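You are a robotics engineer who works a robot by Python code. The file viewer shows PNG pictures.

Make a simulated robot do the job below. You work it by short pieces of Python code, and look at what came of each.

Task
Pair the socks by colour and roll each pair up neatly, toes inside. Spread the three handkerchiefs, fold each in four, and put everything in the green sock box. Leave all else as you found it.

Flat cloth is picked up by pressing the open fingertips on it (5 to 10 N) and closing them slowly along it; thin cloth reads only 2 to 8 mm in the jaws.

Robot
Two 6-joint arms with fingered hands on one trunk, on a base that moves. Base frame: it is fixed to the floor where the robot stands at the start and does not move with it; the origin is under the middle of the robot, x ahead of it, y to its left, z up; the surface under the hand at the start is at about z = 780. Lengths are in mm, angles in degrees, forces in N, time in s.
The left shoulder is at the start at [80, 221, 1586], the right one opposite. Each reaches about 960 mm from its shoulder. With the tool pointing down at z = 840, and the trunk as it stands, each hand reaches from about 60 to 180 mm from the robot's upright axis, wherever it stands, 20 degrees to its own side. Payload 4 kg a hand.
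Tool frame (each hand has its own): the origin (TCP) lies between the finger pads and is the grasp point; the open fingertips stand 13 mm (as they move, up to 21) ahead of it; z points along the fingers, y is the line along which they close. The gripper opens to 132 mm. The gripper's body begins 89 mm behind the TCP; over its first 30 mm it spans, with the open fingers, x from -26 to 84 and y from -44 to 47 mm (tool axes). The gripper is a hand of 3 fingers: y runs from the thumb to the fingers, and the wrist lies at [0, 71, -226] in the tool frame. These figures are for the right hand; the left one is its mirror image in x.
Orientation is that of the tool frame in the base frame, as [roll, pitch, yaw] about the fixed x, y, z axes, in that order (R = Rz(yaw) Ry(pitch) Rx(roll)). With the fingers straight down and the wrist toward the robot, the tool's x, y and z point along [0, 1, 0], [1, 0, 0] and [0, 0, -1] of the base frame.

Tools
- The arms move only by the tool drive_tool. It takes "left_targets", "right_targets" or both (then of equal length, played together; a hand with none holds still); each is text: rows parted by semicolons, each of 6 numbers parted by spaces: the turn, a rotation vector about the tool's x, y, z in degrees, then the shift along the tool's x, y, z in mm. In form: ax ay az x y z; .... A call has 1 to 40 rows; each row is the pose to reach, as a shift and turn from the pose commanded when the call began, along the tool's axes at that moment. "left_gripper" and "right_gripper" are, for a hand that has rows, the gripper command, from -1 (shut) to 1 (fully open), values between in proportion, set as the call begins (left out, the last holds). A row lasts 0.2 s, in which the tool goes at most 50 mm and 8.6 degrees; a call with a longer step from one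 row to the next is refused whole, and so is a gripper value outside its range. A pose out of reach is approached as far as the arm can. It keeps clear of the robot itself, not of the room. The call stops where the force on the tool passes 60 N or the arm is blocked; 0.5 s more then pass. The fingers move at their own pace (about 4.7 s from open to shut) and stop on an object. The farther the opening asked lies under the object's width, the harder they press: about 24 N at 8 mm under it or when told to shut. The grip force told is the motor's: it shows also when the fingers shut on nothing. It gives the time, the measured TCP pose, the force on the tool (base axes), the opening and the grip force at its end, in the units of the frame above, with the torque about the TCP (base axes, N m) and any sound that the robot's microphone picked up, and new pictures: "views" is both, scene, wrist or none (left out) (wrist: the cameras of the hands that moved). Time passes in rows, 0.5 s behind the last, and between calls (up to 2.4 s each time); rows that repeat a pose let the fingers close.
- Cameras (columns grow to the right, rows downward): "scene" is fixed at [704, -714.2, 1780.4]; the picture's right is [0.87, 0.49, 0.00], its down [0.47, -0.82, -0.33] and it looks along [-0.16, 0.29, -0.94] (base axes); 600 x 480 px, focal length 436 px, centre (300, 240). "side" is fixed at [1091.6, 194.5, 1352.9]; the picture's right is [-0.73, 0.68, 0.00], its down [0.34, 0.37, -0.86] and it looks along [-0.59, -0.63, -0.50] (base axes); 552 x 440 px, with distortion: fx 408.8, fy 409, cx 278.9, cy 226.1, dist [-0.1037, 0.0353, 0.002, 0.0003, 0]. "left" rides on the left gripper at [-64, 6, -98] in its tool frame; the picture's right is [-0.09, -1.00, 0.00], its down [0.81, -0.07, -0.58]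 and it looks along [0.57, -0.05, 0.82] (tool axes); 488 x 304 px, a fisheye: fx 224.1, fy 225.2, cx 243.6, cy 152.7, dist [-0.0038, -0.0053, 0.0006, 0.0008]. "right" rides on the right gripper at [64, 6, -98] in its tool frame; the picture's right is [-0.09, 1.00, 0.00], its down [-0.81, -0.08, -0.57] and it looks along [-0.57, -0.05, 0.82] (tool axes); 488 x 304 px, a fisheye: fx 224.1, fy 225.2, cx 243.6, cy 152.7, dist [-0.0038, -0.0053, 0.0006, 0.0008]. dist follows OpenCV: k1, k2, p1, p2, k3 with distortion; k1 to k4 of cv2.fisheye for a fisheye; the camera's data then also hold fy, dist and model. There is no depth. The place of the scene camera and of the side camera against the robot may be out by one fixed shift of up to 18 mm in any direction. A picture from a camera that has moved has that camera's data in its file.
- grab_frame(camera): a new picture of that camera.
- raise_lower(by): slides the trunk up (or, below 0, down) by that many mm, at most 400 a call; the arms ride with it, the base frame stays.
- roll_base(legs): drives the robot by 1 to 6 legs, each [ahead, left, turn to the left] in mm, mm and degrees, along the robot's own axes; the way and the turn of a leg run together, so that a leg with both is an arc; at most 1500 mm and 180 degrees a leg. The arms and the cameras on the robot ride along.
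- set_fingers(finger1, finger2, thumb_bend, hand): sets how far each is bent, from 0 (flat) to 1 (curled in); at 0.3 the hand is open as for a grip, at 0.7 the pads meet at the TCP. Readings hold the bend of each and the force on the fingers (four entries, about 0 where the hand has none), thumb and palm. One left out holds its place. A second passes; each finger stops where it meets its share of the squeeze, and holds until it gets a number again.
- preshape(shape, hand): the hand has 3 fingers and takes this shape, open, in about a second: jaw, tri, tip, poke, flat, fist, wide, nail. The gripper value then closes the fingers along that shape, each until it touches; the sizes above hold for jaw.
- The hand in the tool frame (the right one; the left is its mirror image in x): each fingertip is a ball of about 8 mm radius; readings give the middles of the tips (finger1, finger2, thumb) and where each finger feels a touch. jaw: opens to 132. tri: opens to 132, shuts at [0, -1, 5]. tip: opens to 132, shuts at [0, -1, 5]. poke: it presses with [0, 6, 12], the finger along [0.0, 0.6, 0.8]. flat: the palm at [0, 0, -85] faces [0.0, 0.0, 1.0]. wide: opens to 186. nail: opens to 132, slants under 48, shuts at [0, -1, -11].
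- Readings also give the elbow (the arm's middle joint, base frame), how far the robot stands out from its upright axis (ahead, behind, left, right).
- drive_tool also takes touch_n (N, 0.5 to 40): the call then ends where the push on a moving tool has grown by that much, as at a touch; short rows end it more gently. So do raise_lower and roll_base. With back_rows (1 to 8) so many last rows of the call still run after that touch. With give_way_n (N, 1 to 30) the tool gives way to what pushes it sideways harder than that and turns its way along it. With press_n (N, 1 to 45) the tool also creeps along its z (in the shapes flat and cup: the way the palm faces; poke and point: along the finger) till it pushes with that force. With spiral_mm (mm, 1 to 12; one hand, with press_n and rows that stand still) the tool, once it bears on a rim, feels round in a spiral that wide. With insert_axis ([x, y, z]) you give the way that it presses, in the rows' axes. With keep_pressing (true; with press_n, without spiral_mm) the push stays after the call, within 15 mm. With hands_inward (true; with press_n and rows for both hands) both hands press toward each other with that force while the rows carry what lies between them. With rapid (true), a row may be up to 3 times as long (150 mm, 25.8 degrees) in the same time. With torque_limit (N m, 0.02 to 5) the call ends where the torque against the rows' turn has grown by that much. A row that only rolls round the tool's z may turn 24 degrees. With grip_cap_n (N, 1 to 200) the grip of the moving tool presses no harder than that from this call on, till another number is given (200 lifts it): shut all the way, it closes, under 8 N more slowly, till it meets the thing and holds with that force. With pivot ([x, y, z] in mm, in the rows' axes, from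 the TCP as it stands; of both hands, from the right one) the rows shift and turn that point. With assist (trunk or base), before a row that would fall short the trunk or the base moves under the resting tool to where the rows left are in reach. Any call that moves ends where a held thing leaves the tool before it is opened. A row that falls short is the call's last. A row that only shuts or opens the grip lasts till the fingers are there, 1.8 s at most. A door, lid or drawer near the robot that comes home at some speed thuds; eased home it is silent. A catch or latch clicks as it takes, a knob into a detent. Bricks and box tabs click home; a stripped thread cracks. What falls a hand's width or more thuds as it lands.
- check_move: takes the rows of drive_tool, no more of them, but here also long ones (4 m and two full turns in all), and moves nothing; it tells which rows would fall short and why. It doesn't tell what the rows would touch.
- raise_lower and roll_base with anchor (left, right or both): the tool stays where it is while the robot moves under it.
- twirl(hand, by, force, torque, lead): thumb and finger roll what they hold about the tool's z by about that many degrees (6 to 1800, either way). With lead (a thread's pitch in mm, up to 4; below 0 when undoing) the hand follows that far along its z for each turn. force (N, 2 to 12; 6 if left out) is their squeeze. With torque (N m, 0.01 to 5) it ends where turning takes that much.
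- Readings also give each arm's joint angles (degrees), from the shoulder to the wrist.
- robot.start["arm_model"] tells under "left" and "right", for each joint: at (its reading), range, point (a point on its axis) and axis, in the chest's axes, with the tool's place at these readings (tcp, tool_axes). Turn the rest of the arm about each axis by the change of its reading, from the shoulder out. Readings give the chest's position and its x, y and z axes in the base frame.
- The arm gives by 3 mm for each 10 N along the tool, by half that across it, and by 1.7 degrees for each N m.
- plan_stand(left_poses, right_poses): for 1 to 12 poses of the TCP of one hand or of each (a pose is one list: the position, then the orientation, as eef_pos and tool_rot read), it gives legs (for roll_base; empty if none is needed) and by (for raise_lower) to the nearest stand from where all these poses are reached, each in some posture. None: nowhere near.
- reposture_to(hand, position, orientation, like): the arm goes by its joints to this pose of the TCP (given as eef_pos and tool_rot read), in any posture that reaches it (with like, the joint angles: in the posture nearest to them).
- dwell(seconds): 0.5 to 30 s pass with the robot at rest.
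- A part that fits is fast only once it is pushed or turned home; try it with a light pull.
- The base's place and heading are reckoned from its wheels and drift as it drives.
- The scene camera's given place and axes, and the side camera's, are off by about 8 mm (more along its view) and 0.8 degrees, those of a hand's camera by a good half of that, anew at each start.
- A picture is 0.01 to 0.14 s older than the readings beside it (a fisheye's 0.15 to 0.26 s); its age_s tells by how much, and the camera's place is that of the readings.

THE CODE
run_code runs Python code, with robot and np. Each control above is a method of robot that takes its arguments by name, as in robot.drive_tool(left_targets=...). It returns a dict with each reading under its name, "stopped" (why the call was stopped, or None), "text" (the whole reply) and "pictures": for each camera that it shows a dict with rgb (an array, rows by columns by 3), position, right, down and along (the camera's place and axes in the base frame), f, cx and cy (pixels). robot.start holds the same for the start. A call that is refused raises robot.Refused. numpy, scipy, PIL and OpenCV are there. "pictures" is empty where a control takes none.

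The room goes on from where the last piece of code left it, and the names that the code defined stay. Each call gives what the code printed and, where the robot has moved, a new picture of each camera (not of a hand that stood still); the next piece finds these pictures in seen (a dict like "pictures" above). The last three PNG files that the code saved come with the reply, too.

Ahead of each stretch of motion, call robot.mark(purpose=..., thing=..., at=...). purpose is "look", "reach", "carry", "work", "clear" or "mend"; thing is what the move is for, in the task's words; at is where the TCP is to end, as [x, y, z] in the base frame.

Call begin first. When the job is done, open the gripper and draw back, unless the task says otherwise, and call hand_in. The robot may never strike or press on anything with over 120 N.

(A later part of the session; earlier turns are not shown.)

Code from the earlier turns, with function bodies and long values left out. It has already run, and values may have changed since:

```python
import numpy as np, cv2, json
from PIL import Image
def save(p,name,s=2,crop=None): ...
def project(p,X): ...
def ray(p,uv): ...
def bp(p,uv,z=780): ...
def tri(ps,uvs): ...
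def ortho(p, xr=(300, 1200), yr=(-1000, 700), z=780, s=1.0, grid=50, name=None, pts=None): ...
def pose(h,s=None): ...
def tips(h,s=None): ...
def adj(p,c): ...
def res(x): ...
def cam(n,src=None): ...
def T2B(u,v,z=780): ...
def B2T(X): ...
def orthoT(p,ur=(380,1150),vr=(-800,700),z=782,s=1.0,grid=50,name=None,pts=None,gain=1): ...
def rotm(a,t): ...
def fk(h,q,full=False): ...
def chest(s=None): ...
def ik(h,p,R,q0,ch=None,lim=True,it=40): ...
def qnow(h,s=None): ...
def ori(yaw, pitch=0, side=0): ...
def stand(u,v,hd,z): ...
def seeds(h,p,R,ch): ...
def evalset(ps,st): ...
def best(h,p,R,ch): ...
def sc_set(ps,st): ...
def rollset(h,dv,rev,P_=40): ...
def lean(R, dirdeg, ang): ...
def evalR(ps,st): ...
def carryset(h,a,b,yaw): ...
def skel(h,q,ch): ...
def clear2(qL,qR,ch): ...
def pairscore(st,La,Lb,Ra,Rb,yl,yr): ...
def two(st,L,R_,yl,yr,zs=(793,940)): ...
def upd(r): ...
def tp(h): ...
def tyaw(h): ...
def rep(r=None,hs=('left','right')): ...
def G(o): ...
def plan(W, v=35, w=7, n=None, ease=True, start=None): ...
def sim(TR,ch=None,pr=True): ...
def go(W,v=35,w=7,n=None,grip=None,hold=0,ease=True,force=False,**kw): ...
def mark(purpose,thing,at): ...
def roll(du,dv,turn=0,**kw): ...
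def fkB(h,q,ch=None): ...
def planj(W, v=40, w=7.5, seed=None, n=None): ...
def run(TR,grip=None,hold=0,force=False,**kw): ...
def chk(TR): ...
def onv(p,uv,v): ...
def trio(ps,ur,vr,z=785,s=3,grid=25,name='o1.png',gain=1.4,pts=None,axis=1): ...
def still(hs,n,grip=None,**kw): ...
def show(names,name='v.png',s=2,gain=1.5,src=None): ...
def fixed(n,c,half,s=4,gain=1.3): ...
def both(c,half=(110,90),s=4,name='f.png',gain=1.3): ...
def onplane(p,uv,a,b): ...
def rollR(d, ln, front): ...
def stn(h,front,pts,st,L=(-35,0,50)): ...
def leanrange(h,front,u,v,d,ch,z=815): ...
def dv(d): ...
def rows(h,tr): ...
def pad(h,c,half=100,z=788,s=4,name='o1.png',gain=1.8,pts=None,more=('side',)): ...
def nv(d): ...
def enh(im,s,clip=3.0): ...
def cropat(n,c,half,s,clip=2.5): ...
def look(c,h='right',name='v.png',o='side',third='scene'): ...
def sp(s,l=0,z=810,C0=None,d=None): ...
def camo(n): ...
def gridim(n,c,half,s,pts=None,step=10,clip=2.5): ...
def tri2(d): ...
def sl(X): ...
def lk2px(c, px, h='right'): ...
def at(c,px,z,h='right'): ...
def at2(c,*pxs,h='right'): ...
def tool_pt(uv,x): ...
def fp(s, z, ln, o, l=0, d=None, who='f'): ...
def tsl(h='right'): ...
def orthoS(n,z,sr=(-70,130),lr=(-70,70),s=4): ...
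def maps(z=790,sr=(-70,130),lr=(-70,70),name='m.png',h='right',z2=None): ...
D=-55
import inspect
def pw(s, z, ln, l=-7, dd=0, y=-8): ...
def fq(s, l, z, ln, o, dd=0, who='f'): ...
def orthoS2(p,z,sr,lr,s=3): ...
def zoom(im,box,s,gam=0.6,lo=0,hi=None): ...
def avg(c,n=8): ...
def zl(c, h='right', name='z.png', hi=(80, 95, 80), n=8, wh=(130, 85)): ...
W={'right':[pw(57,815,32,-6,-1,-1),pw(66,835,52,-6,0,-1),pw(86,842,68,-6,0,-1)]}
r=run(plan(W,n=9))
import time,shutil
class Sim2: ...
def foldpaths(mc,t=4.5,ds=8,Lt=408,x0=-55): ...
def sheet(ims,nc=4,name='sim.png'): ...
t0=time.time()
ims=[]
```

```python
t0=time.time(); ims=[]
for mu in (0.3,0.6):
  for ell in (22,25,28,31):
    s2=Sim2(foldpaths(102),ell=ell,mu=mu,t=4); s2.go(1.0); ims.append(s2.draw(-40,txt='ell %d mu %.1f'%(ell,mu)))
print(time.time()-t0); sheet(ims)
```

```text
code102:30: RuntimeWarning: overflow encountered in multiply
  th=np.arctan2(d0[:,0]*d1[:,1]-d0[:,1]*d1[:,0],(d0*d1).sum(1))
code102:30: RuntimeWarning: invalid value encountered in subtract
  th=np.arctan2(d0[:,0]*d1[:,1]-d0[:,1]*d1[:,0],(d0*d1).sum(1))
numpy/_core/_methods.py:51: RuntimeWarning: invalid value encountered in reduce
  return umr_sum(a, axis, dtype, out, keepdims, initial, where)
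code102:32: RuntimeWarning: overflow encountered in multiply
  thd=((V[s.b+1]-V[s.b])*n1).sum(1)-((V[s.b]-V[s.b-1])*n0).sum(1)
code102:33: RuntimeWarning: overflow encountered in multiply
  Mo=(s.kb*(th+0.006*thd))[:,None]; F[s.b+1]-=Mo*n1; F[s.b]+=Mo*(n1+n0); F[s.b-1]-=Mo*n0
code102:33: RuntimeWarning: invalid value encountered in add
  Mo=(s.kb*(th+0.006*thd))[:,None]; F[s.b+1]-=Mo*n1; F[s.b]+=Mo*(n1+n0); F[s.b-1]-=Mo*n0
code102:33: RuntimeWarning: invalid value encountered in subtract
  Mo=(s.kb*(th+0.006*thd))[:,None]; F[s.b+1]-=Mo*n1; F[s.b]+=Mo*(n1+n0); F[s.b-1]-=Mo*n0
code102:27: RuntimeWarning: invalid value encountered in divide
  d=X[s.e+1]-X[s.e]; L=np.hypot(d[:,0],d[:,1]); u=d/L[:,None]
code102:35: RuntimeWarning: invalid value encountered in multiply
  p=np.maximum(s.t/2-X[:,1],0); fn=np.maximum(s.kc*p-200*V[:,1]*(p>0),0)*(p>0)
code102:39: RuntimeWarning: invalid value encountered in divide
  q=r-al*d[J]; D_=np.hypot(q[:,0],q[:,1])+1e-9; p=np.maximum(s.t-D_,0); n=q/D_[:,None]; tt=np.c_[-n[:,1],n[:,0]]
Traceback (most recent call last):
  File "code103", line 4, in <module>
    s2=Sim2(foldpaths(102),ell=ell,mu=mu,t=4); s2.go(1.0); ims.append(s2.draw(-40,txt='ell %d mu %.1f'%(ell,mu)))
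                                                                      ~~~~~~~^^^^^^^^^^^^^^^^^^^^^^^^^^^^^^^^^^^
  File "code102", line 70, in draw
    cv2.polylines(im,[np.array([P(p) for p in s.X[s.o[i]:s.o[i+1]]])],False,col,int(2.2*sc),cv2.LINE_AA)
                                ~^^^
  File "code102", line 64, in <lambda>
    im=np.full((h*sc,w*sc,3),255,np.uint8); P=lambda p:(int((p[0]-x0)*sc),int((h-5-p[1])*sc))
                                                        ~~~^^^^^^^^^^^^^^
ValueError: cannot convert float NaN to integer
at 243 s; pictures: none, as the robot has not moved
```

```python
def step(s,caps=None,cv=None):
    X,V,dt=s.X,s.V,s.dt; N=s.N
    if s.k%12==0: s.nb()
    s.k+=1
    F=np.zeros((N,2)); F[:,1]-=s.g*s.w
    d=X[s.e+1]-X[s.e]; L=np.hypot(d[:,0],d[:,1]); u=d/L[:,None]
    f=(s.ks*0.5*(L-s.ds)+100*((V[s.e+1]-V[s.e])*u).sum(1))[:,None]*u; F[s.e]+=f; F[s.e+1]-=f
    d0=X[s.b]-X[s.b-1]; d1=X[s.b+1]-X[s.b]
    th=np.arctan2(d0[:,0]*d1[:,1]-d0[:,1]*d1[:,0],(d0*d1).sum(1))
    n0=np.c_[-d0[:,1],d0[:,0]]/(d0*d0).sum(1)[:,None]; n1=np.c_[-d1[:,1],d1[:,0]]/(d1*d1).sum(1)[:,None]
    thd=((V[s.b+1]-V[s.b])*n1).sum(1)-((V[s.b]-V[s.b-1])*n0).sum(1)
    Mo=(s.kb*th+4000*s.w[s.b]*thd)[:,None]; F[s.b+1]-=Mo*n1; F[s.b]+=Mo*(n1+n0); F[s.b-1]-=Mo*n0
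    p=np.maximum(s.t/2-X[:,1],0); fn=np.maximum(s.kc*p-200*V[:,1]*(p>0),0)*(p>0)
    s.ft=np.clip(s.ft-2e5*V[:,0]*dt,-s.mut*fn,s.mut*fn); F[:,1]+=fn; F[:,0]+=s.ft
    I,J=s.I,s.J; a=s.e[J]; uu=u[J]; r=X[I]-X[a]; al=np.clip((r*uu).sum(1)/L[J],0,1)[:,None]
    q=r-al*d[J]; D_=np.hypot(q[:,0],q[:,1])+1e-9; p=np.maximum(s.t-D_,0); n=q/D_[:,None]; tt=np.c_[-n[:,1],n[:,0]]
    vr=V[I]-(1-al)*V[a]-al*V[a+1]; fn=np.maximum(0.25*s.kc*p-40*(vr*n).sum(1),0)*(p>0)
    ft=np.clip(s.FS[I,J]-5e4*(vr*tt).sum(1)*dt,-s.mu*fn,s.mu*fn); s.FS[I,J]=ft
    f=fn[:,None]*n+ft[:,None]*tt
    for c in (0,1):
        F[:,c]+=np.bincount(I,f[:,c],N)-np.bincount(a,f[:,c]*(1-al[:,0]),N)-np.bincount(a+1,f[:,c]*al[:,0],N)
    if caps is not None:
        for k,(cp,v) in enumerate(zip(caps,cv)):
            A,B_=cp[0],cp[1]; ab=B_-A; al=np.clip((X-A)@ab/(ab@ab),0,1)[:,None]; q=X-A-al*ab; D_=np.hypot(q[:,0],q[:,1])+1e-9
            p=np.maximum(8+s.t/2-D_,0); n=q/D_[:,None]; tt=np.c_[-n[:,1],n[:,0]]; vr=V-(1-al)*v[0]-al*v[1]
            fn=np.minimum(0.25*s.kc*p,3e5); s.ff[k]=np.clip(s.ff[k]-1e5*(vr*tt).sum(1)*dt,-s.muf*fn,s.muf*fn)
            F+=fn[:,None]*n+s.ff[k][:,None]*tt
    V+=dt*F/s.w[:,None]; V*=1-8*dt; X+=dt*V
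Sim2.step=step
t0=time.time(); ims=[]
for mu in (0.3,0.6):
  for ell in (22,25,28,31):
    s2=Sim2(foldpaths(102),ell=ell,mu=mu,t=4); s2.go(1.0); ims.append(s2.draw(-40,txt='ell %d mu %.1f'%(ell,mu)))
print(time.time()-t0); sheet(ims)
```

```text
5.34058141708374
at 243 s; pictures: sim.png
```

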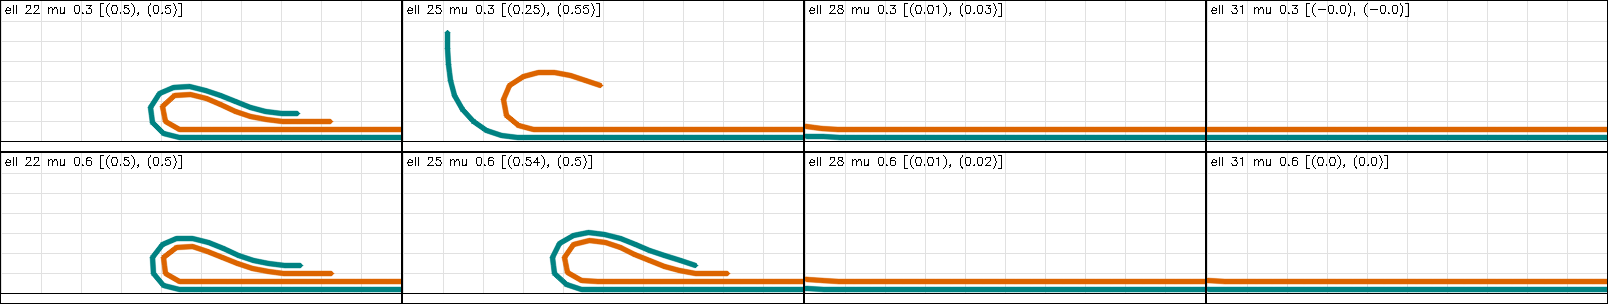

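```python
def spiralpaths(P0,mw,t=4,ds=8,Lt=408,x0=-55):
    # first mw mm wound in a round spiral, innermost mid-line perimeter P0
    th=np.linspace(0,6*np.pi,4000); r=P0/2/np.pi+2*t*(th-np.pi)/2/np.pi; Ls=np.r_[0,np.cumsum(r[:-1]*np.diff(th))]
    thw=np.interp(mw,Ls,th); R=np.interp(mw,Ls,r); out=[]
    for k in (0,1):
        a=np.linspace(0,thw+1.5,3000); rr=R+(0.5-k)*t-2*t*a/2/np.pi
        P=np.c_[x0+mw-rr*np.sin(a),t+R-rr*np.cos(a)]; L=np.r_[0,np.cumsum(np.linalg.norm(np.diff(P,axis=0),axis=1))]
        Q=[]
        for m in np.arange(0,Lt+1,ds):
            Q.append((x0+m,t/2+k*t) if m>=mw else (np.interp(mw-m,L,P[:,0]),np.interp(mw-m,L,P[:,1])))
        out.append(np.array(Q))
    return out
t0=time.time(); ims=[]
for P0 in (110,140,170):
  for mw in (190,260,330,400):
    s2=Sim2(spiralpaths(P0,mw),ell=24,mu=0.6,t=4); a=s2.turns()[0][0]; s2.go(1.5); ims.append(s2.draw(mw-55-140,txt='P%d mw%d %.2f>'%(P0,mw,a)))
print(time.time()-t0); sheet(ims)
```

```text
code104:8: RuntimeWarning: invalid value encountered in divide
  d=X[s.e+1]-X[s.e]; L=np.hypot(d[:,0],d[:,1]); u=d/L[:,None]
code104:12: RuntimeWarning: invalid value encountered in divide
  n0=np.c_[-d0[:,1],d0[:,0]]/(d0*d0).sum(1)[:,None]; n1=np.c_[-d1[:,1],d1[:,0]]/(d1*d1).sum(1)[:,None]
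Traceback (most recent call last):
  File "code105", line 16, in <module>
    s2=Sim2(spiralpaths(P0,mw),ell=24,mu=0.6,t=4); a=s2.turns()[0][0]; s2.go(1.5); ims.append(s2.draw(mw-55-140,txt='P%d mw%d %.2f>'%(P0,mw,a)))
                                                                                              ~~~~~~~^^^^^^^^^^^^^^^^^^^^^^^^^^^^^^^^^^^^^^^^^^
  File "code102", line 70, in draw
    cv2.polylines(im,[np.array([P(p) for p in s.X[s.o[i]:s.o[i+1]]])],False,col,int(2.2*sc),cv2.LINE_AA)
                                ~^^^
  File "code102", line 64, in <lambda>
    im=np.full((h*sc,w*sc,3),255,np.uint8); P=lambda p:(int((p[0]-x0)*sc),int((h-5-p[1])*sc))
                                                        ~~~^^^^^^^^^^^^^^
ValueError: cannot convert float NaN to integer
at 243 s; pictures: none, as the robot has not moved
```

```python
def spiralpaths(P0,mw,t=4,ds=8,Lt=408,x0=-55):
    th=np.linspace(0,6*np.pi,4000); r=P0/2/np.pi+2*t*(th-np.pi)/2/np.pi; Ls=np.r_[0,np.cumsum(r[:-1]*np.diff(th))]
    thw=np.interp(mw,Ls,th); R=np.interp(mw,Ls,r); out=[]
    for k in (0,1):
        a=np.linspace(0,thw+5,3000); rr=np.maximum(R+(0.5-k)*t-2*t*a/2/np.pi,5)
        P=np.c_[x0+mw-rr*np.sin(a),t+R-rr*np.cos(a)]; L=np.r_[0,np.cumsum(np.linalg.norm(np.diff(P,axis=0),axis=1))]
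        Q=[]
        for m in np.arange(0,Lt+1,ds):
            Q.append((x0+m,t/2+k*t) if m>=mw else (np.interp(mw-m,L,P[:,0]),np.interp(mw-m,L,P[:,1])))
        out.append(np.array(Q))
    return out
t0=time.time(); ims=[]
for P0 in (120,150,180):
  for mw in (190,260,330,400):
    s2=Sim2(spiralpaths(P0,mw),ell=24,mu=0.6,t=4); a=s2.turns()[0][0]; s2.go(1.5)
    if np.isfinite(s2.X).all(): ims.append(s2.draw(mw-55-140,txt='P%d mw%d %.2f>'%(P0,mw,a)))
print(time.time()-t0); sheet(ims)
```

```text
13.710435628890991
at 243 s; pictures: sim.png
```

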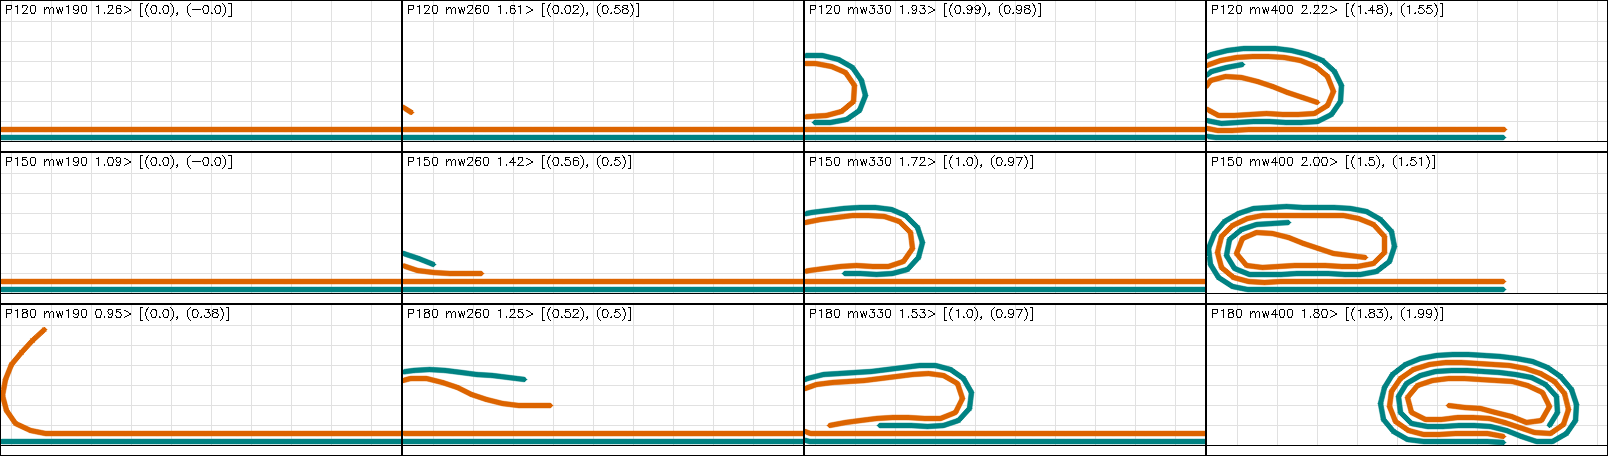

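```python
def hand2(th,fi):
    th=np.array(th,float); fi=np.array(fi,float); d=fi-th; g=np.hypot(*d); ln=np.arctan2(d[1],-d[0])
    al=np.radians(np.interp(g,[12,48,148],[49,38,-4]))
    return [[th,th+50*np.array([np.sin(ln+al),np.cos(ln+al)])],[fi,fi+50*np.array([np.sin(ln-al),np.cos(ln-al)])]]
def play(s2,seq,x0,ims,tag='',v=110):
    for th,fi,show in seq:
        c=np.array(hand2(th,fi))
        if s2.caps is None: s2.caps=c; continue
        T=max(np.abs(c-s2.caps)[:,0].max()/v,0.25 if show else 0.05); s2.go(T,c)
        if show: ims.append(s2.draw(x0,txt=tag))
import copy
t0=time.time(); ims=[]
for mc,mu in ((112,0.6),(125,0.6),(125,0.35)):
    s2=Sim2(foldpaths(mc),ell=24,mu=mu,t=4); s2.go(0.8)
    tip=s2.X[s2.o[1],0]; rear=s2.X[:,0].min(); print(mc,tip,s2.X[0,0],rear)
    xt=tip+3
    seq=[((xt,60),(rear-12,65),0),((xt,15),(rear-12,22),1),((xt,15),(rear+15,30),0),((xt,15),(xt-52,36),1),((xt,15),(xt-32,38),1),((xt,15),(xt-18,36),1),
         ((xt+22,17),(xt-8,34),1),((xt+45,22),(xt+8,33),1),((xt+70,40),(xt+25,33),1),((xt+70,90),(xt+25,80),0),((xt+70,91),(xt+25,81),1)]
    play(s2,seq,10,ims,'mc%d'%mc)
print(time.time()-t0); sheet(ims)
```

```text
112 145.76067027628486 130.36413339420363 46.24678312407908
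125 172.90274255009876 158.06514753880464 60.460377624445464
125 172.9646460185889 157.62971407764863 60.15927068400528
9.909326076507568
at 243 s; pictures: sim.png
```

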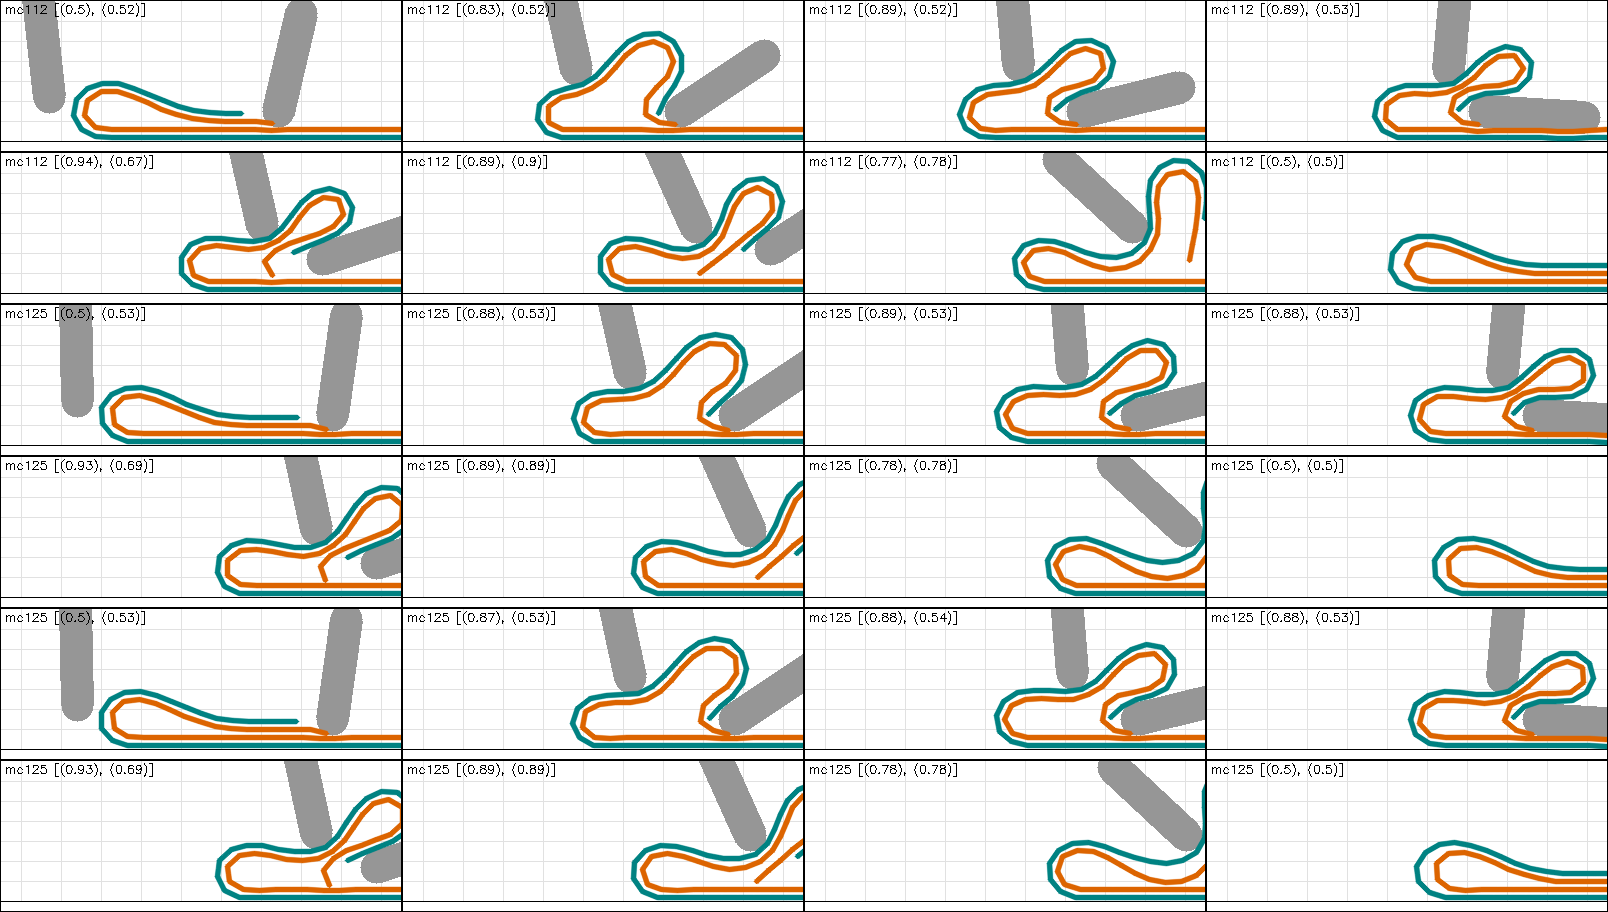

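```python
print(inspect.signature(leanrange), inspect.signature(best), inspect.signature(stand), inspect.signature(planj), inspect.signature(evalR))
ch=chest()
def scan(h,P,d,front,ch,lns=range(-30,91,10)):
    out=[]
    for ln in lns:
        m,q=best(h,T2B(*P),rollR(d,ln,front),ch); out.append('%d:%s'%(ln,'--' if q is None or m<0 else '%.0f'%m))
    return ' '.join(out)
for h in ('right','left'):
  for front in ('fingers','thumb'):
    print(h,front,scan(h,sp(70,-6,825),D,front,ch))
```

```text
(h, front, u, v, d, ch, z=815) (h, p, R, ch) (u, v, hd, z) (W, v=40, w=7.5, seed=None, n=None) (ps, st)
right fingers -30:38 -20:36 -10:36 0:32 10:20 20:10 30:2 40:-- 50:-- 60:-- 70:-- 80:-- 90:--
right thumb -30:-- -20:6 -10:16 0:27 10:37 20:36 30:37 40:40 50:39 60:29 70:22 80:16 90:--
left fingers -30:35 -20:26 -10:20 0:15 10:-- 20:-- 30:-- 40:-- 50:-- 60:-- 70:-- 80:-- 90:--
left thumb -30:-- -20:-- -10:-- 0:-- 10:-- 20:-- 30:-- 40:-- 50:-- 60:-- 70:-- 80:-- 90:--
at 243 s; pictures: none, as the robot has not moved
```

```python
t0=time.time()
for st in ((289,-9,17,1500),(289,-9,17,1420),(289,-120,17,1480),(289,-120,-20,1480),(250,-9,-20,1480)):
    ch=stand(*st); print(st)
    for (P,d) in ((sp(70,-6,825),D),((610,-180,825),-20),((700,-190,825),-5)):
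        print('   R fingers',d,scan('right',P,d,'fingers',ch,range(-15,76,15)),'| L fingers',scan('left',P,d,'fingers',ch,range(-15,76,15)))
print(time.time()-t0)
```

```text
(289, -9, 17, 1500)
   R fingers -55 -15:26 0:22 15:5 30:-- 45:-- 60:-- 75:-- | L fingers -15:5 0:-- 15:-- 30:-- 45:-- 60:-- 75:--
   R fingers -20 -15:11 0:-- 15:-- 30:-- 45:-- 60:-- 75:-- | L fingers -15:17 0:-- 15:-- 30:-- 45:-- 60:-- 75:--
   R fingers -5 -15:5 0:-- 15:-- 30:-- 45:-- 60:-- 75:-- | L fingers -15:-- 0:-- 15:-- 30:-- 45:-- 60:-- 75:--
(289, -9, 17, 1420)
   R fingers -55 -15:11 0:12 15:-- 30:-- 45:-- 60:-- 75:-- | L fingers -15:-- 0:-- 15:-- 30:-- 45:-- 60:-- 75:--
   R fingers -20 -15:-- 0:-- 15:-- 30:-- 45:-- 60:-- 75:-- | L fingers -15:2 0:-- 15:-- 30:-- 45:-- 60:-- 75:--
   R fingers -5 -15:-- 0:-- 15:-- 30:-- 45:-- 60:-- 75:-- | L fingers -15:13 0:-- 15:-- 30:-- 45:-- 60:-- 75:--
(289, -120, 17, 1480)
   R fingers -55 -15:29 0:29 15:26 30:14 45:3 60:-- 75:-- | L fingers -15:1 0:-- 15:-- 30:-- 45:-- 60:-- 75:--
   R fingers -20 -15:13 0:-- 15:-- 30:-- 45:-- 60:-- 75:-- | L fingers -15:5 0:-- 15:-- 30:-- 45:-- 60:-- 75:--
   R fingers -5 -15:4 0:-- 15:-- 30:-- 45:-- 60:-- 75:-- | L fingers -15:12 0:10 15:-- 30:-- 45:-- 60:-- 75:--
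(289, -120, -20, 1480)
   R fingers -55 -15:29 0:26 15:20 30:14 45:6 60:-- 75:-- | L fingers -15:5 0:-- 15:-- 30:-- 45:-- 60:-- 75:--
   R fingers -20 -15:9 0:-- 15:-- 30:-- 45:-- 60:-- 75:-- | L fingers -15:5 0:-- 15:-- 30:-- 45:-- 60:-- 75:--
   R fingers -5 -15:6 0:-- 15:-- 30:-- 45:-- 60:-- 75:-- | L fingers -15:6 0:-- 15:-- 30:-- 45:-- 60:-- 75:--
(250, -9, -20, 1480)
   R fingers -55 -15:21 0:13 15:6 30:-- 45:-- 60:-- 75:-- | L fingers -15:1 0:-- 15:-- 30:-- 45:-- 60:-- 75:--
   R fingers -20 -15:4 0:-- 15:-- 30:-- 45:-- 60:-- 75:-- | L fingers -15:8 0:-- 15:-- 30:-- 45:-- 60:-- 75:--
   R fingers -5 -15:5 0:-- 15:-- 30:-- 45:-- 60:-- 75:-- | L fingers -15:13 0:6 15:-- 30:-- 45:-- 60:-- 75:--
0.6828036308288574
at 243 s; pictures: none, as the robot has not moved
```

```python
mark('mend','teal socks',sp(55,-6,830))
W={'right':[pw(78,832,45,-6,0,-1),pw(74,820,22,-6,0,-1)]}
r=run(plan(W,n=7))
W={'right':[fq(64,-6,822,14,10,0),fq(52,-6,826,10,24,0),fq(36,-6,834,10,32,-1)]}
r=run(plan(W,n=7),grip={'right':32}); rep(r,['right']); print(tsl())
zl(sp(70,-6,800))
maps(z=792,sr=(-30,170),lr=(-75,75),name='m.png',z2=805)
```

```text
sim right 7 rows, err 0.3 margins [ 73.  36.  53. 144.  36.  25.] end [-15. -30.  94. -20. -65. -85.]
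arm clearance 367
sim right 7 rows, err 0.2 margins [ 67.  36.  51. 135.  35.  89.] end [-40. -29.  96. -28. -80. -60.]
arm clearance 377
  > right joints allow a turn about the tool's z of: [200.0, -70.0]
right T [524.7 -98.4 835.1] yaw 124 z [-0.1   0.14 -0.99] F [-0.1  0.2 -1. ] open 33.3 grip 0.0 tips [[11.8, 24.0, 5.0], [-12.7, 24.1, 4.9], [0.4, -25.0, 4.7]] ff [0.0, 0.0, 0.0, 0.1, 0.1, 0.1] q [-40. -29.  96. -28. -81. -59.]
t 246.6 chest [ 287.   -9. 1586.] [273.5, -92.2, 0.3]
[array([ 36.1, -17.7, 834.3]), array([ 36.4,   6.8, 834.4]), array([ 84.6,  -7.1, 826.2])]
at 247 s; pictures: scene, right, side, z.png, m.png
```

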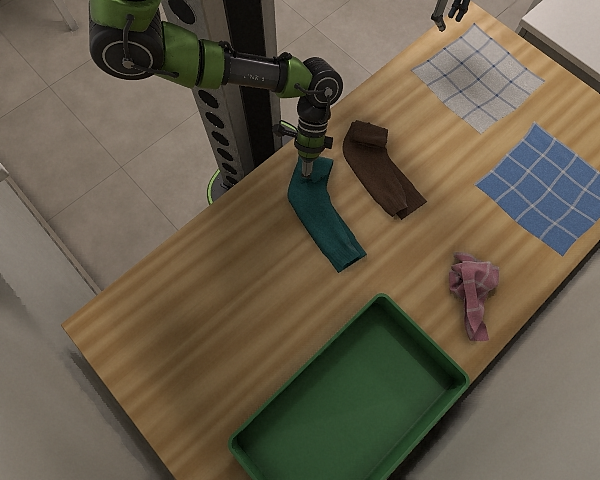

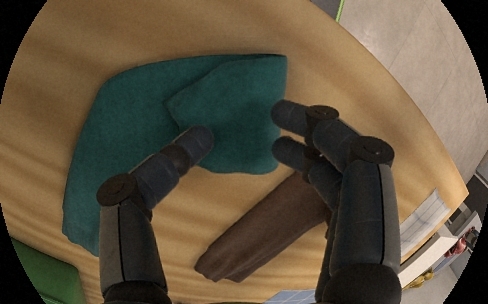

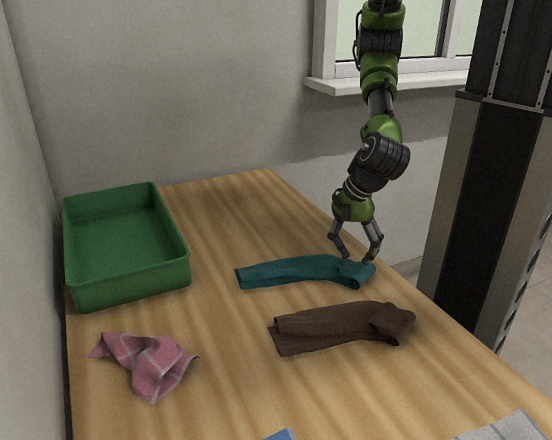

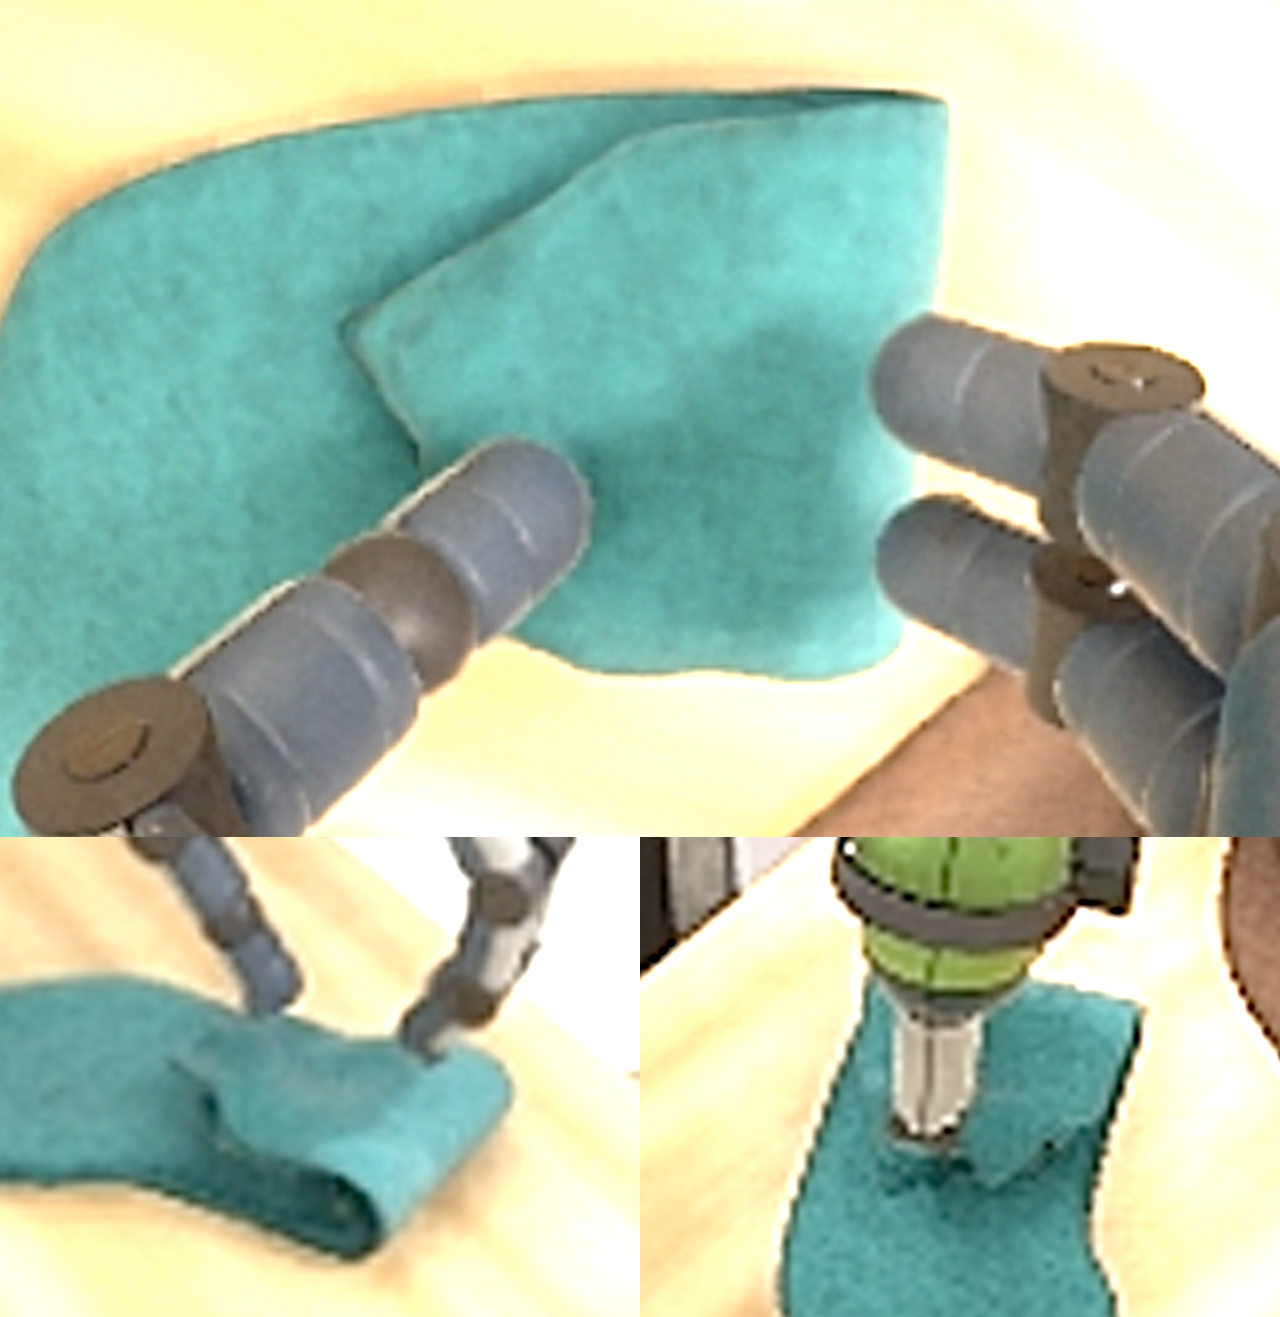

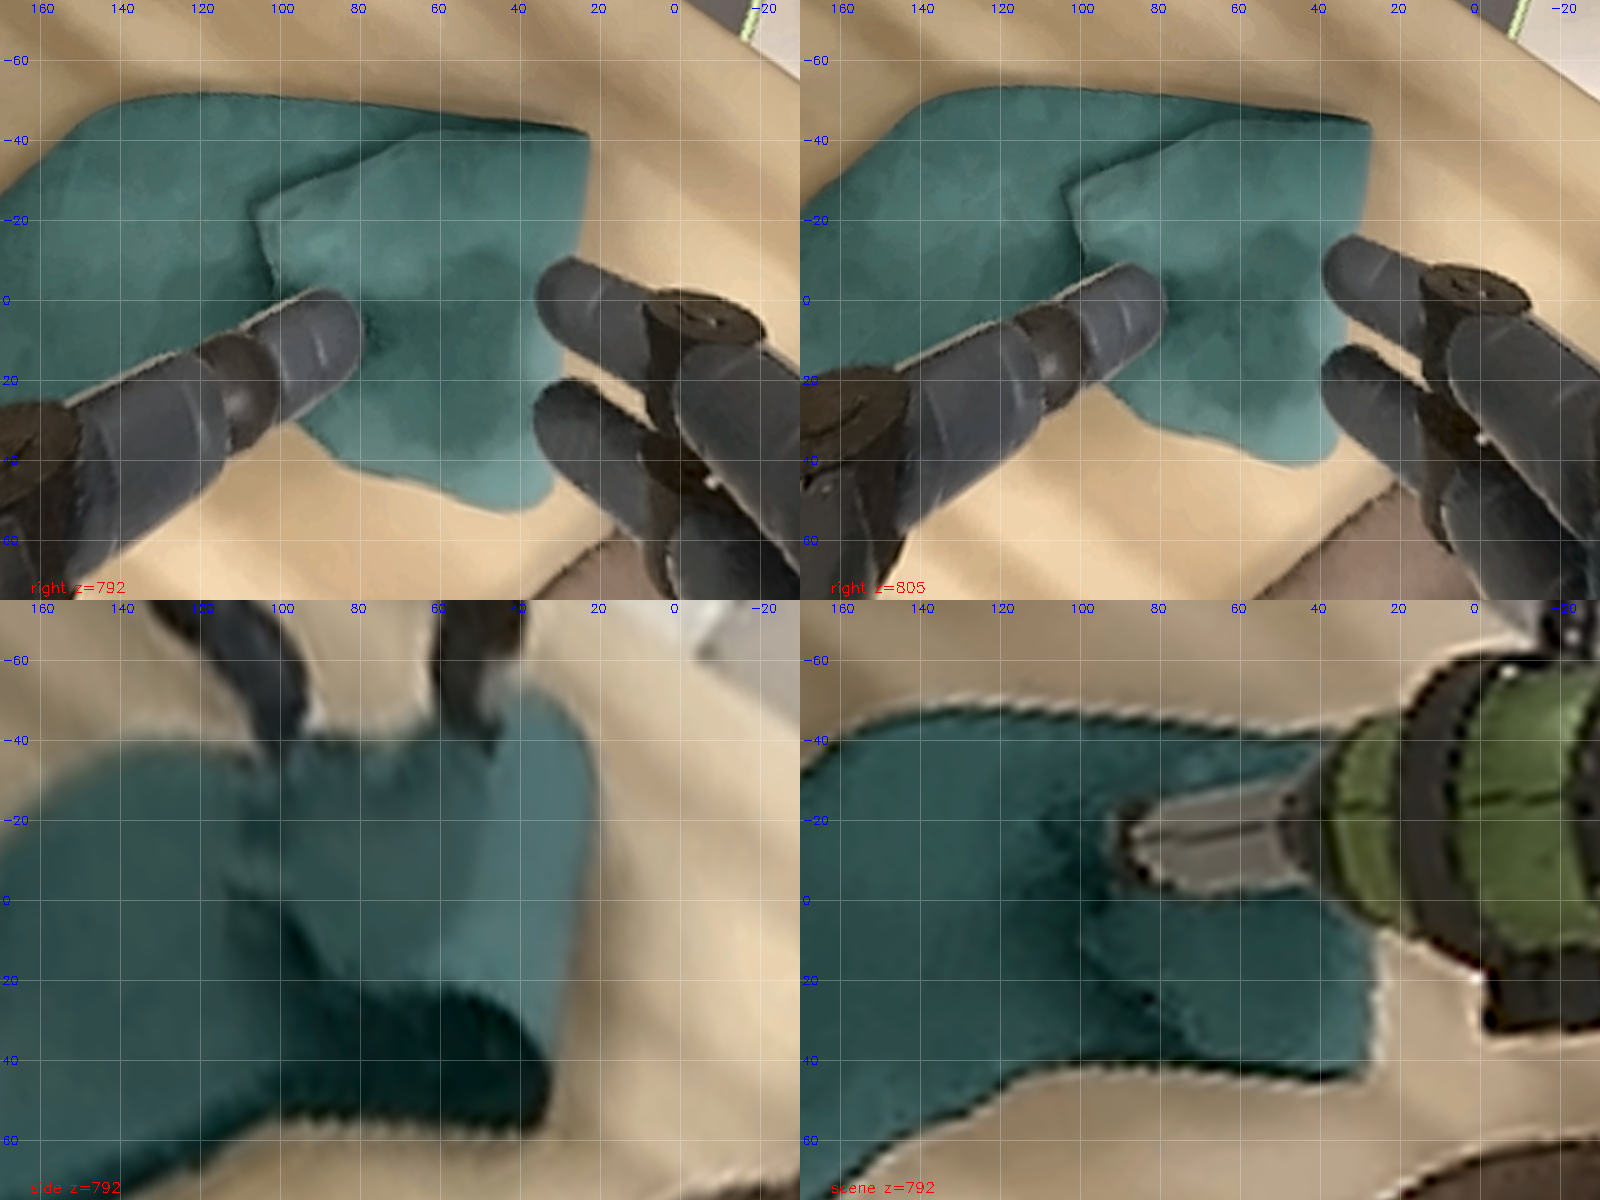

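```python
mark('reach','teal socks',sp(45,-4,803))
W={'right':[fq(20,-3,826,-4,26,-4),fq(16,-2,808,-12,24,-5),fq(17,-2,796,-12,24,-5)]}
r=run(plan(W,n=6),grip={'right':24}); print(tsl())
W={'right':[fq(25,-3,800,-2,24,-5),fq(33,-4,803.5,10,24,-5)]}
r=run(plan(W,n=4)); rep(r,['right']); print(tsl())
zl(sp(60,-6,800),name='z0.png')
t=tsl()[2]
W={'right':[fq(t[0]-4,t[1],797,19,6,-5,'t')]}
r=run(plan(W,n=4,ease=False),grip={'right':6},hold=2); rep(r,['right']); print(tsl())
zl(sp(60,-6,800))
```

```text
sim right 6 rows, err 0.0 margins [ 41.  38.  52. 134.   9. 116.] end [ -66.  -14.   75.  -30. -104.  -33.]
arm clearance 308
[array([ 15.8, -13.9, 797.1]), array([ 17.9,  10.4, 796.3]), array([ 56.8,  -4.9, 806.5])]
sim right 4 rows, err 0.1 margins [ 44.  40.  59. 135.  15. 119.] end [-42. -26.  88. -27. -79. -53.]
arm clearance 324
  > right joints allow a turn about the tool's z of: [260.0, -70.0]
right T [520.4 -92.4 804.6] yaw 120 z [-0.08  0.15 -0.99] F [-0.7  0.8  1.9] open 24.4 grip 0.0 tips [[12.4, 19.5, 4.5], [-12.0, 19.7, 5.3], [-0.4, -19.9, 3.7]] ff [0.0, 0.0, 0.1, 0.1, 0.0, 0.0] q [-43. -26.  88. -26. -79. -52.]
t 249.7 chest [ 287.   -8. 1586.] [273.5, -92.2, 0.3]
[array([ 32.4, -17. , 803.5]), array([ 34.1,   7.3, 802.8]), array([ 72.3,  -7.6, 797.6])]
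sim right 4 rows, err 0.0 margins [ 69.  38.  57. 138.  39. 104.] end [-26. -28.  90. -22. -68. -68.]
arm clearance 390
  > right joints allow a turn about the tool's z of: [220.0, -50.0]
right T [524.  -97.4 804.4] yaw 120 z [-0.16  0.28 -0.95] F [-0.2  0.   0.2] open 8.9 grip 11.4 tips [[12.1, 10.9, 4.5], [-11.6, 9.7, 3.3], [-0.9, -8.7, 1.9]] ff [0.0, 0.0, 0.0, 0.0, 0.1, 0.1] q [-27. -28.  90. -22. -68. -67.]
t 251.8 chest [ 287.   -9. 1586.] [273.5, -92.2, 0.3]
[array([ 46.8, -17.4, 803.7]), array([ 50.4,   6.1, 804.4]), array([ 67.2,  -6.1, 799.8])]
at 252 s; pictures: scene, right, side, z0.png, z.png
```

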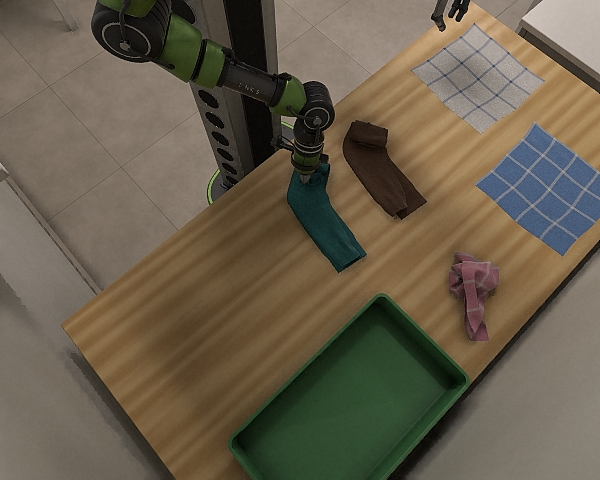

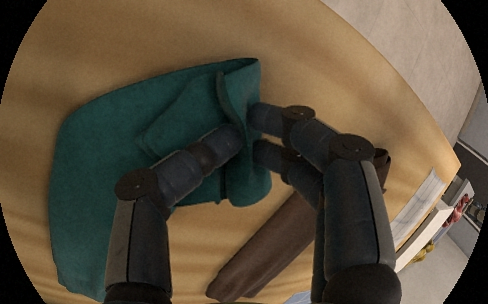

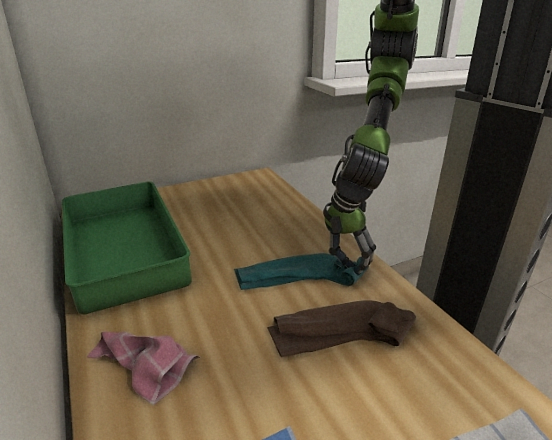

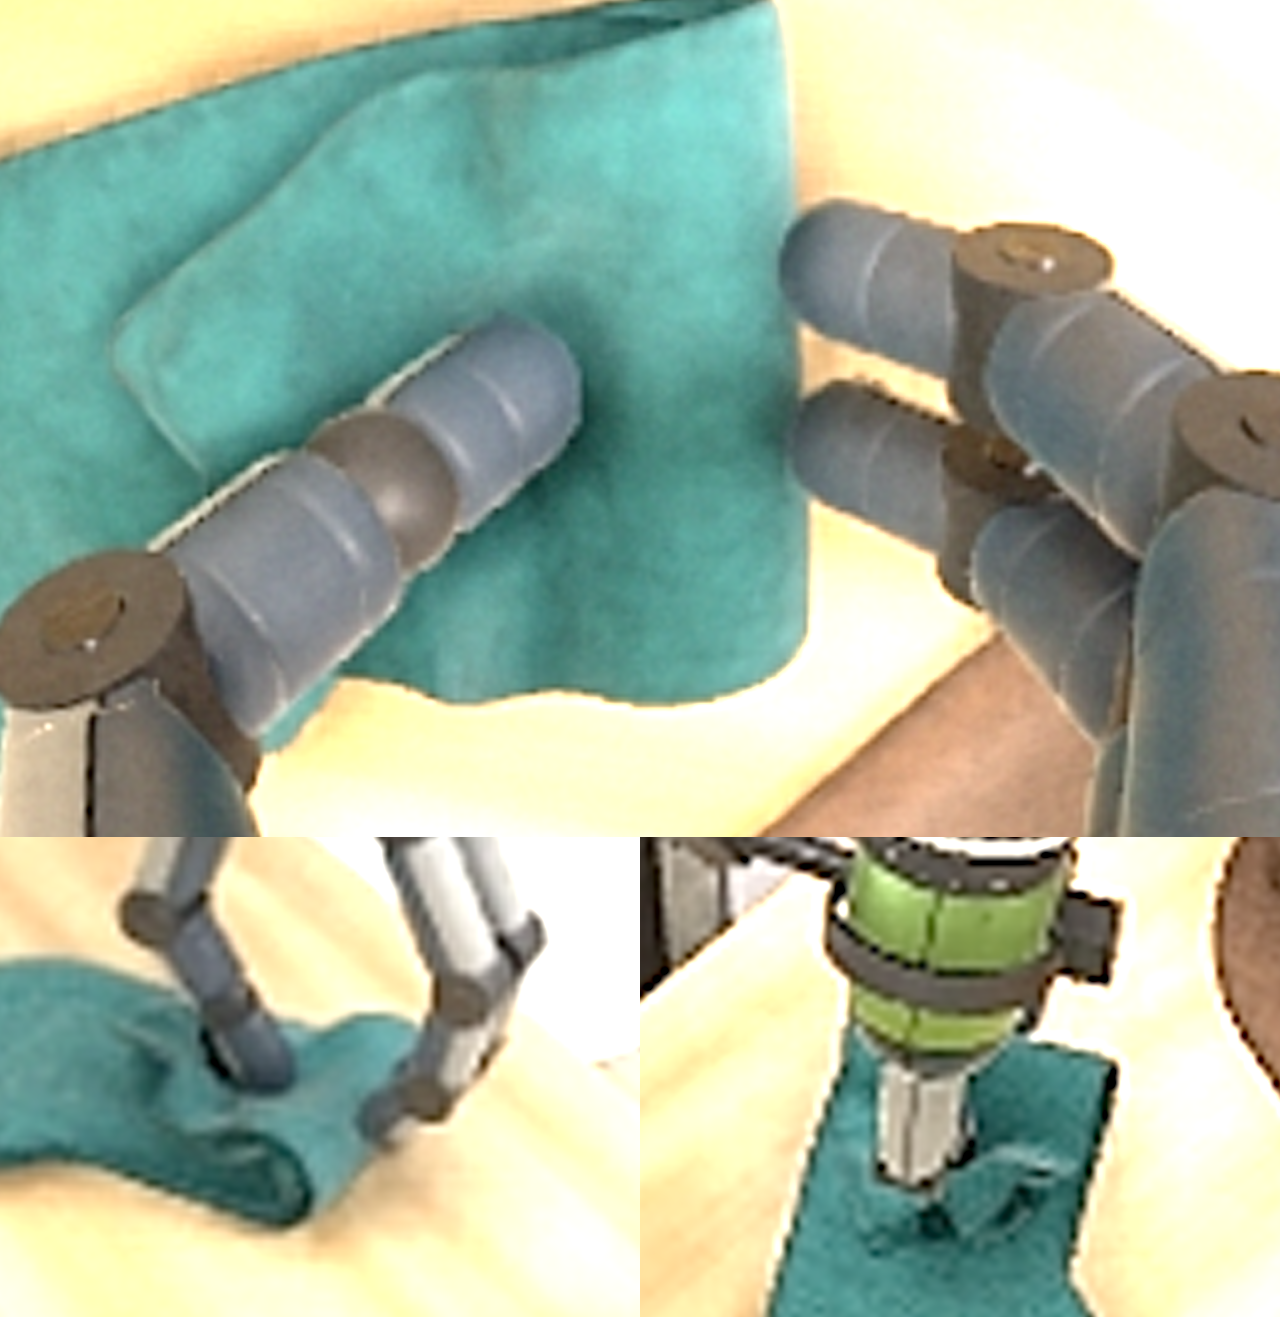

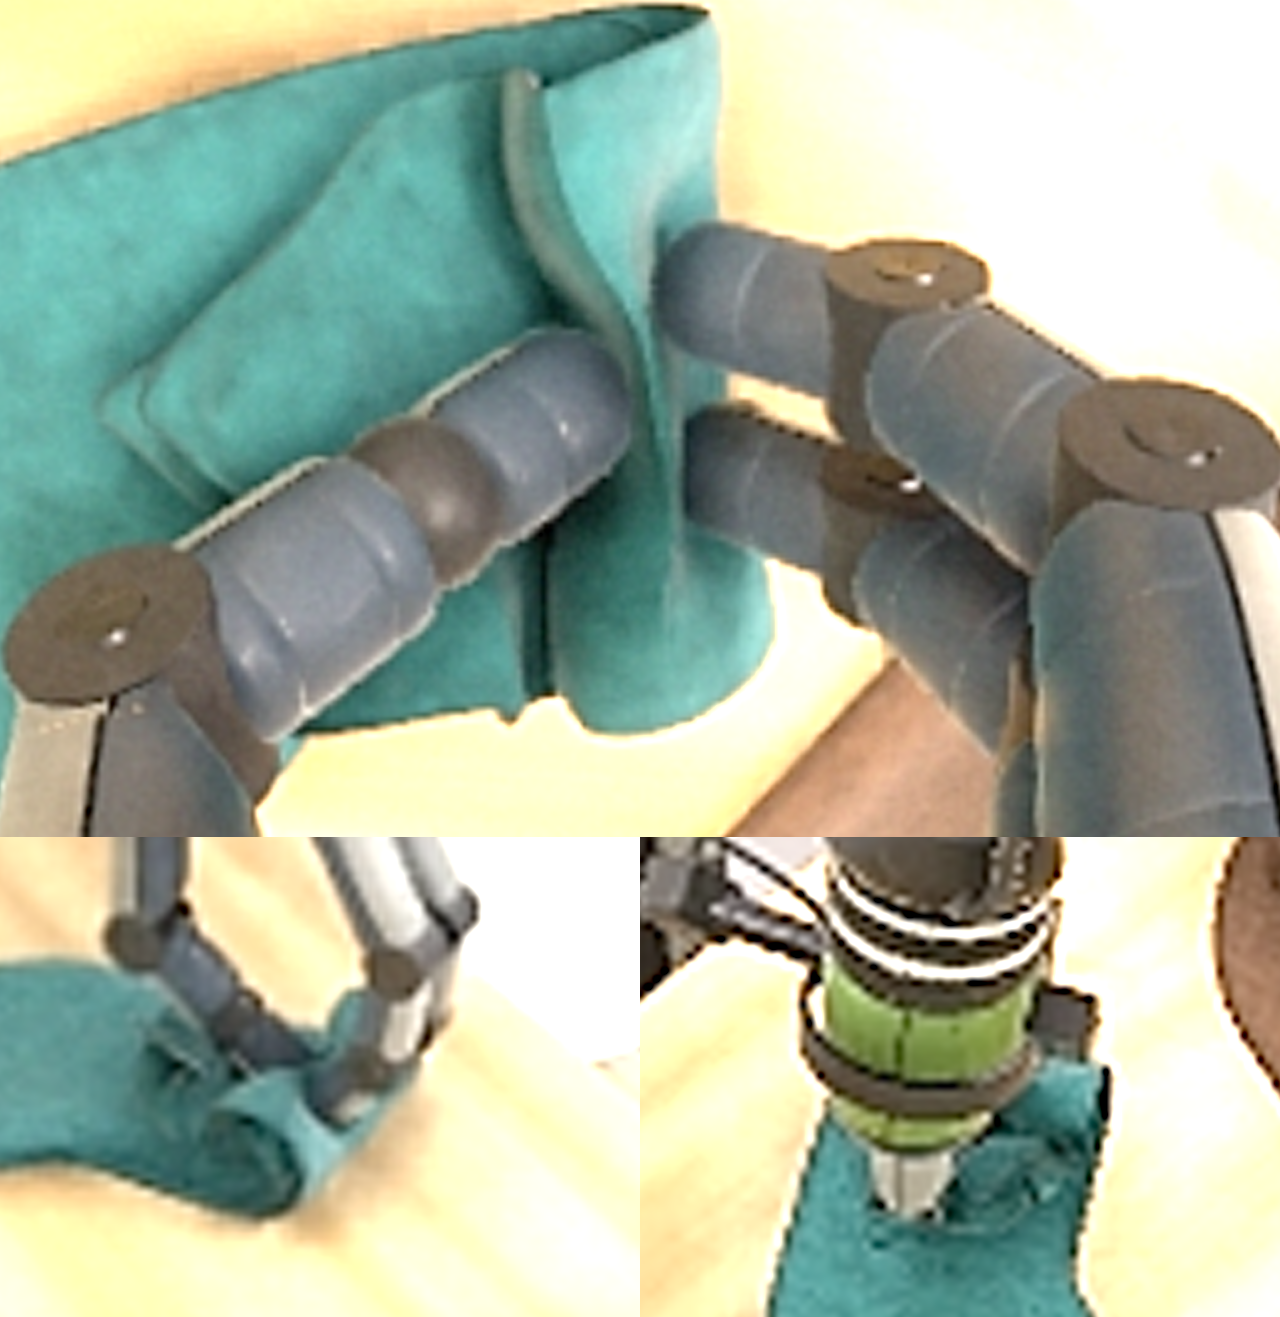

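```python
mark('work','teal socks',sp(105,-6,850))
W={'right':[pw(60,818,32,-6,-4,1),pw(74,842,56,-6,-2,1),pw(104,852,78,-6,0,1)]}
r=run(plan(W,n=11)); rep(r,['right']); print(tsl())
zl(sp(90,-6,820))
maps(z=795,sr=(-10,190),lr=(-75,75),name='m.png',z2=812)
```

```text
sim right 11 rows, err 0.1 margins [ 66.  37.  51. 144.  29.  16.] end [  41.   -2.   53.   19.  -86. -156.]
arm clearance 364
  > right joints allow a turn about the tool's z of: [50.0, -10.0]
right T [ 552.9 -138.4  851.5] yaw 125 z [-0.56  0.8  -0.2 ] F [ 0.3 -0.7 -2. ] open 3.3 grip 0.5 tips [[11.6, 10.0, 5.3], [-12.0, 10.2, 5.0], [-0.6, -10.8, 4.2]] ff [0.1, 0.1, 0.1, 0.0, 0.1, 0.0] q [  41.   -2.   53.   18.  -86. -156.]
t 254.7 chest [ 288.   -9. 1586.] [273.5, -92.2, 0.3]
[array([102.5, -17.7, 860.3]), array([102.7,   5.9, 860.5]), array([107.7,  -5.6, 840.1])]
at 255 s; pictures: scene, right, side, z.png, m.png
```

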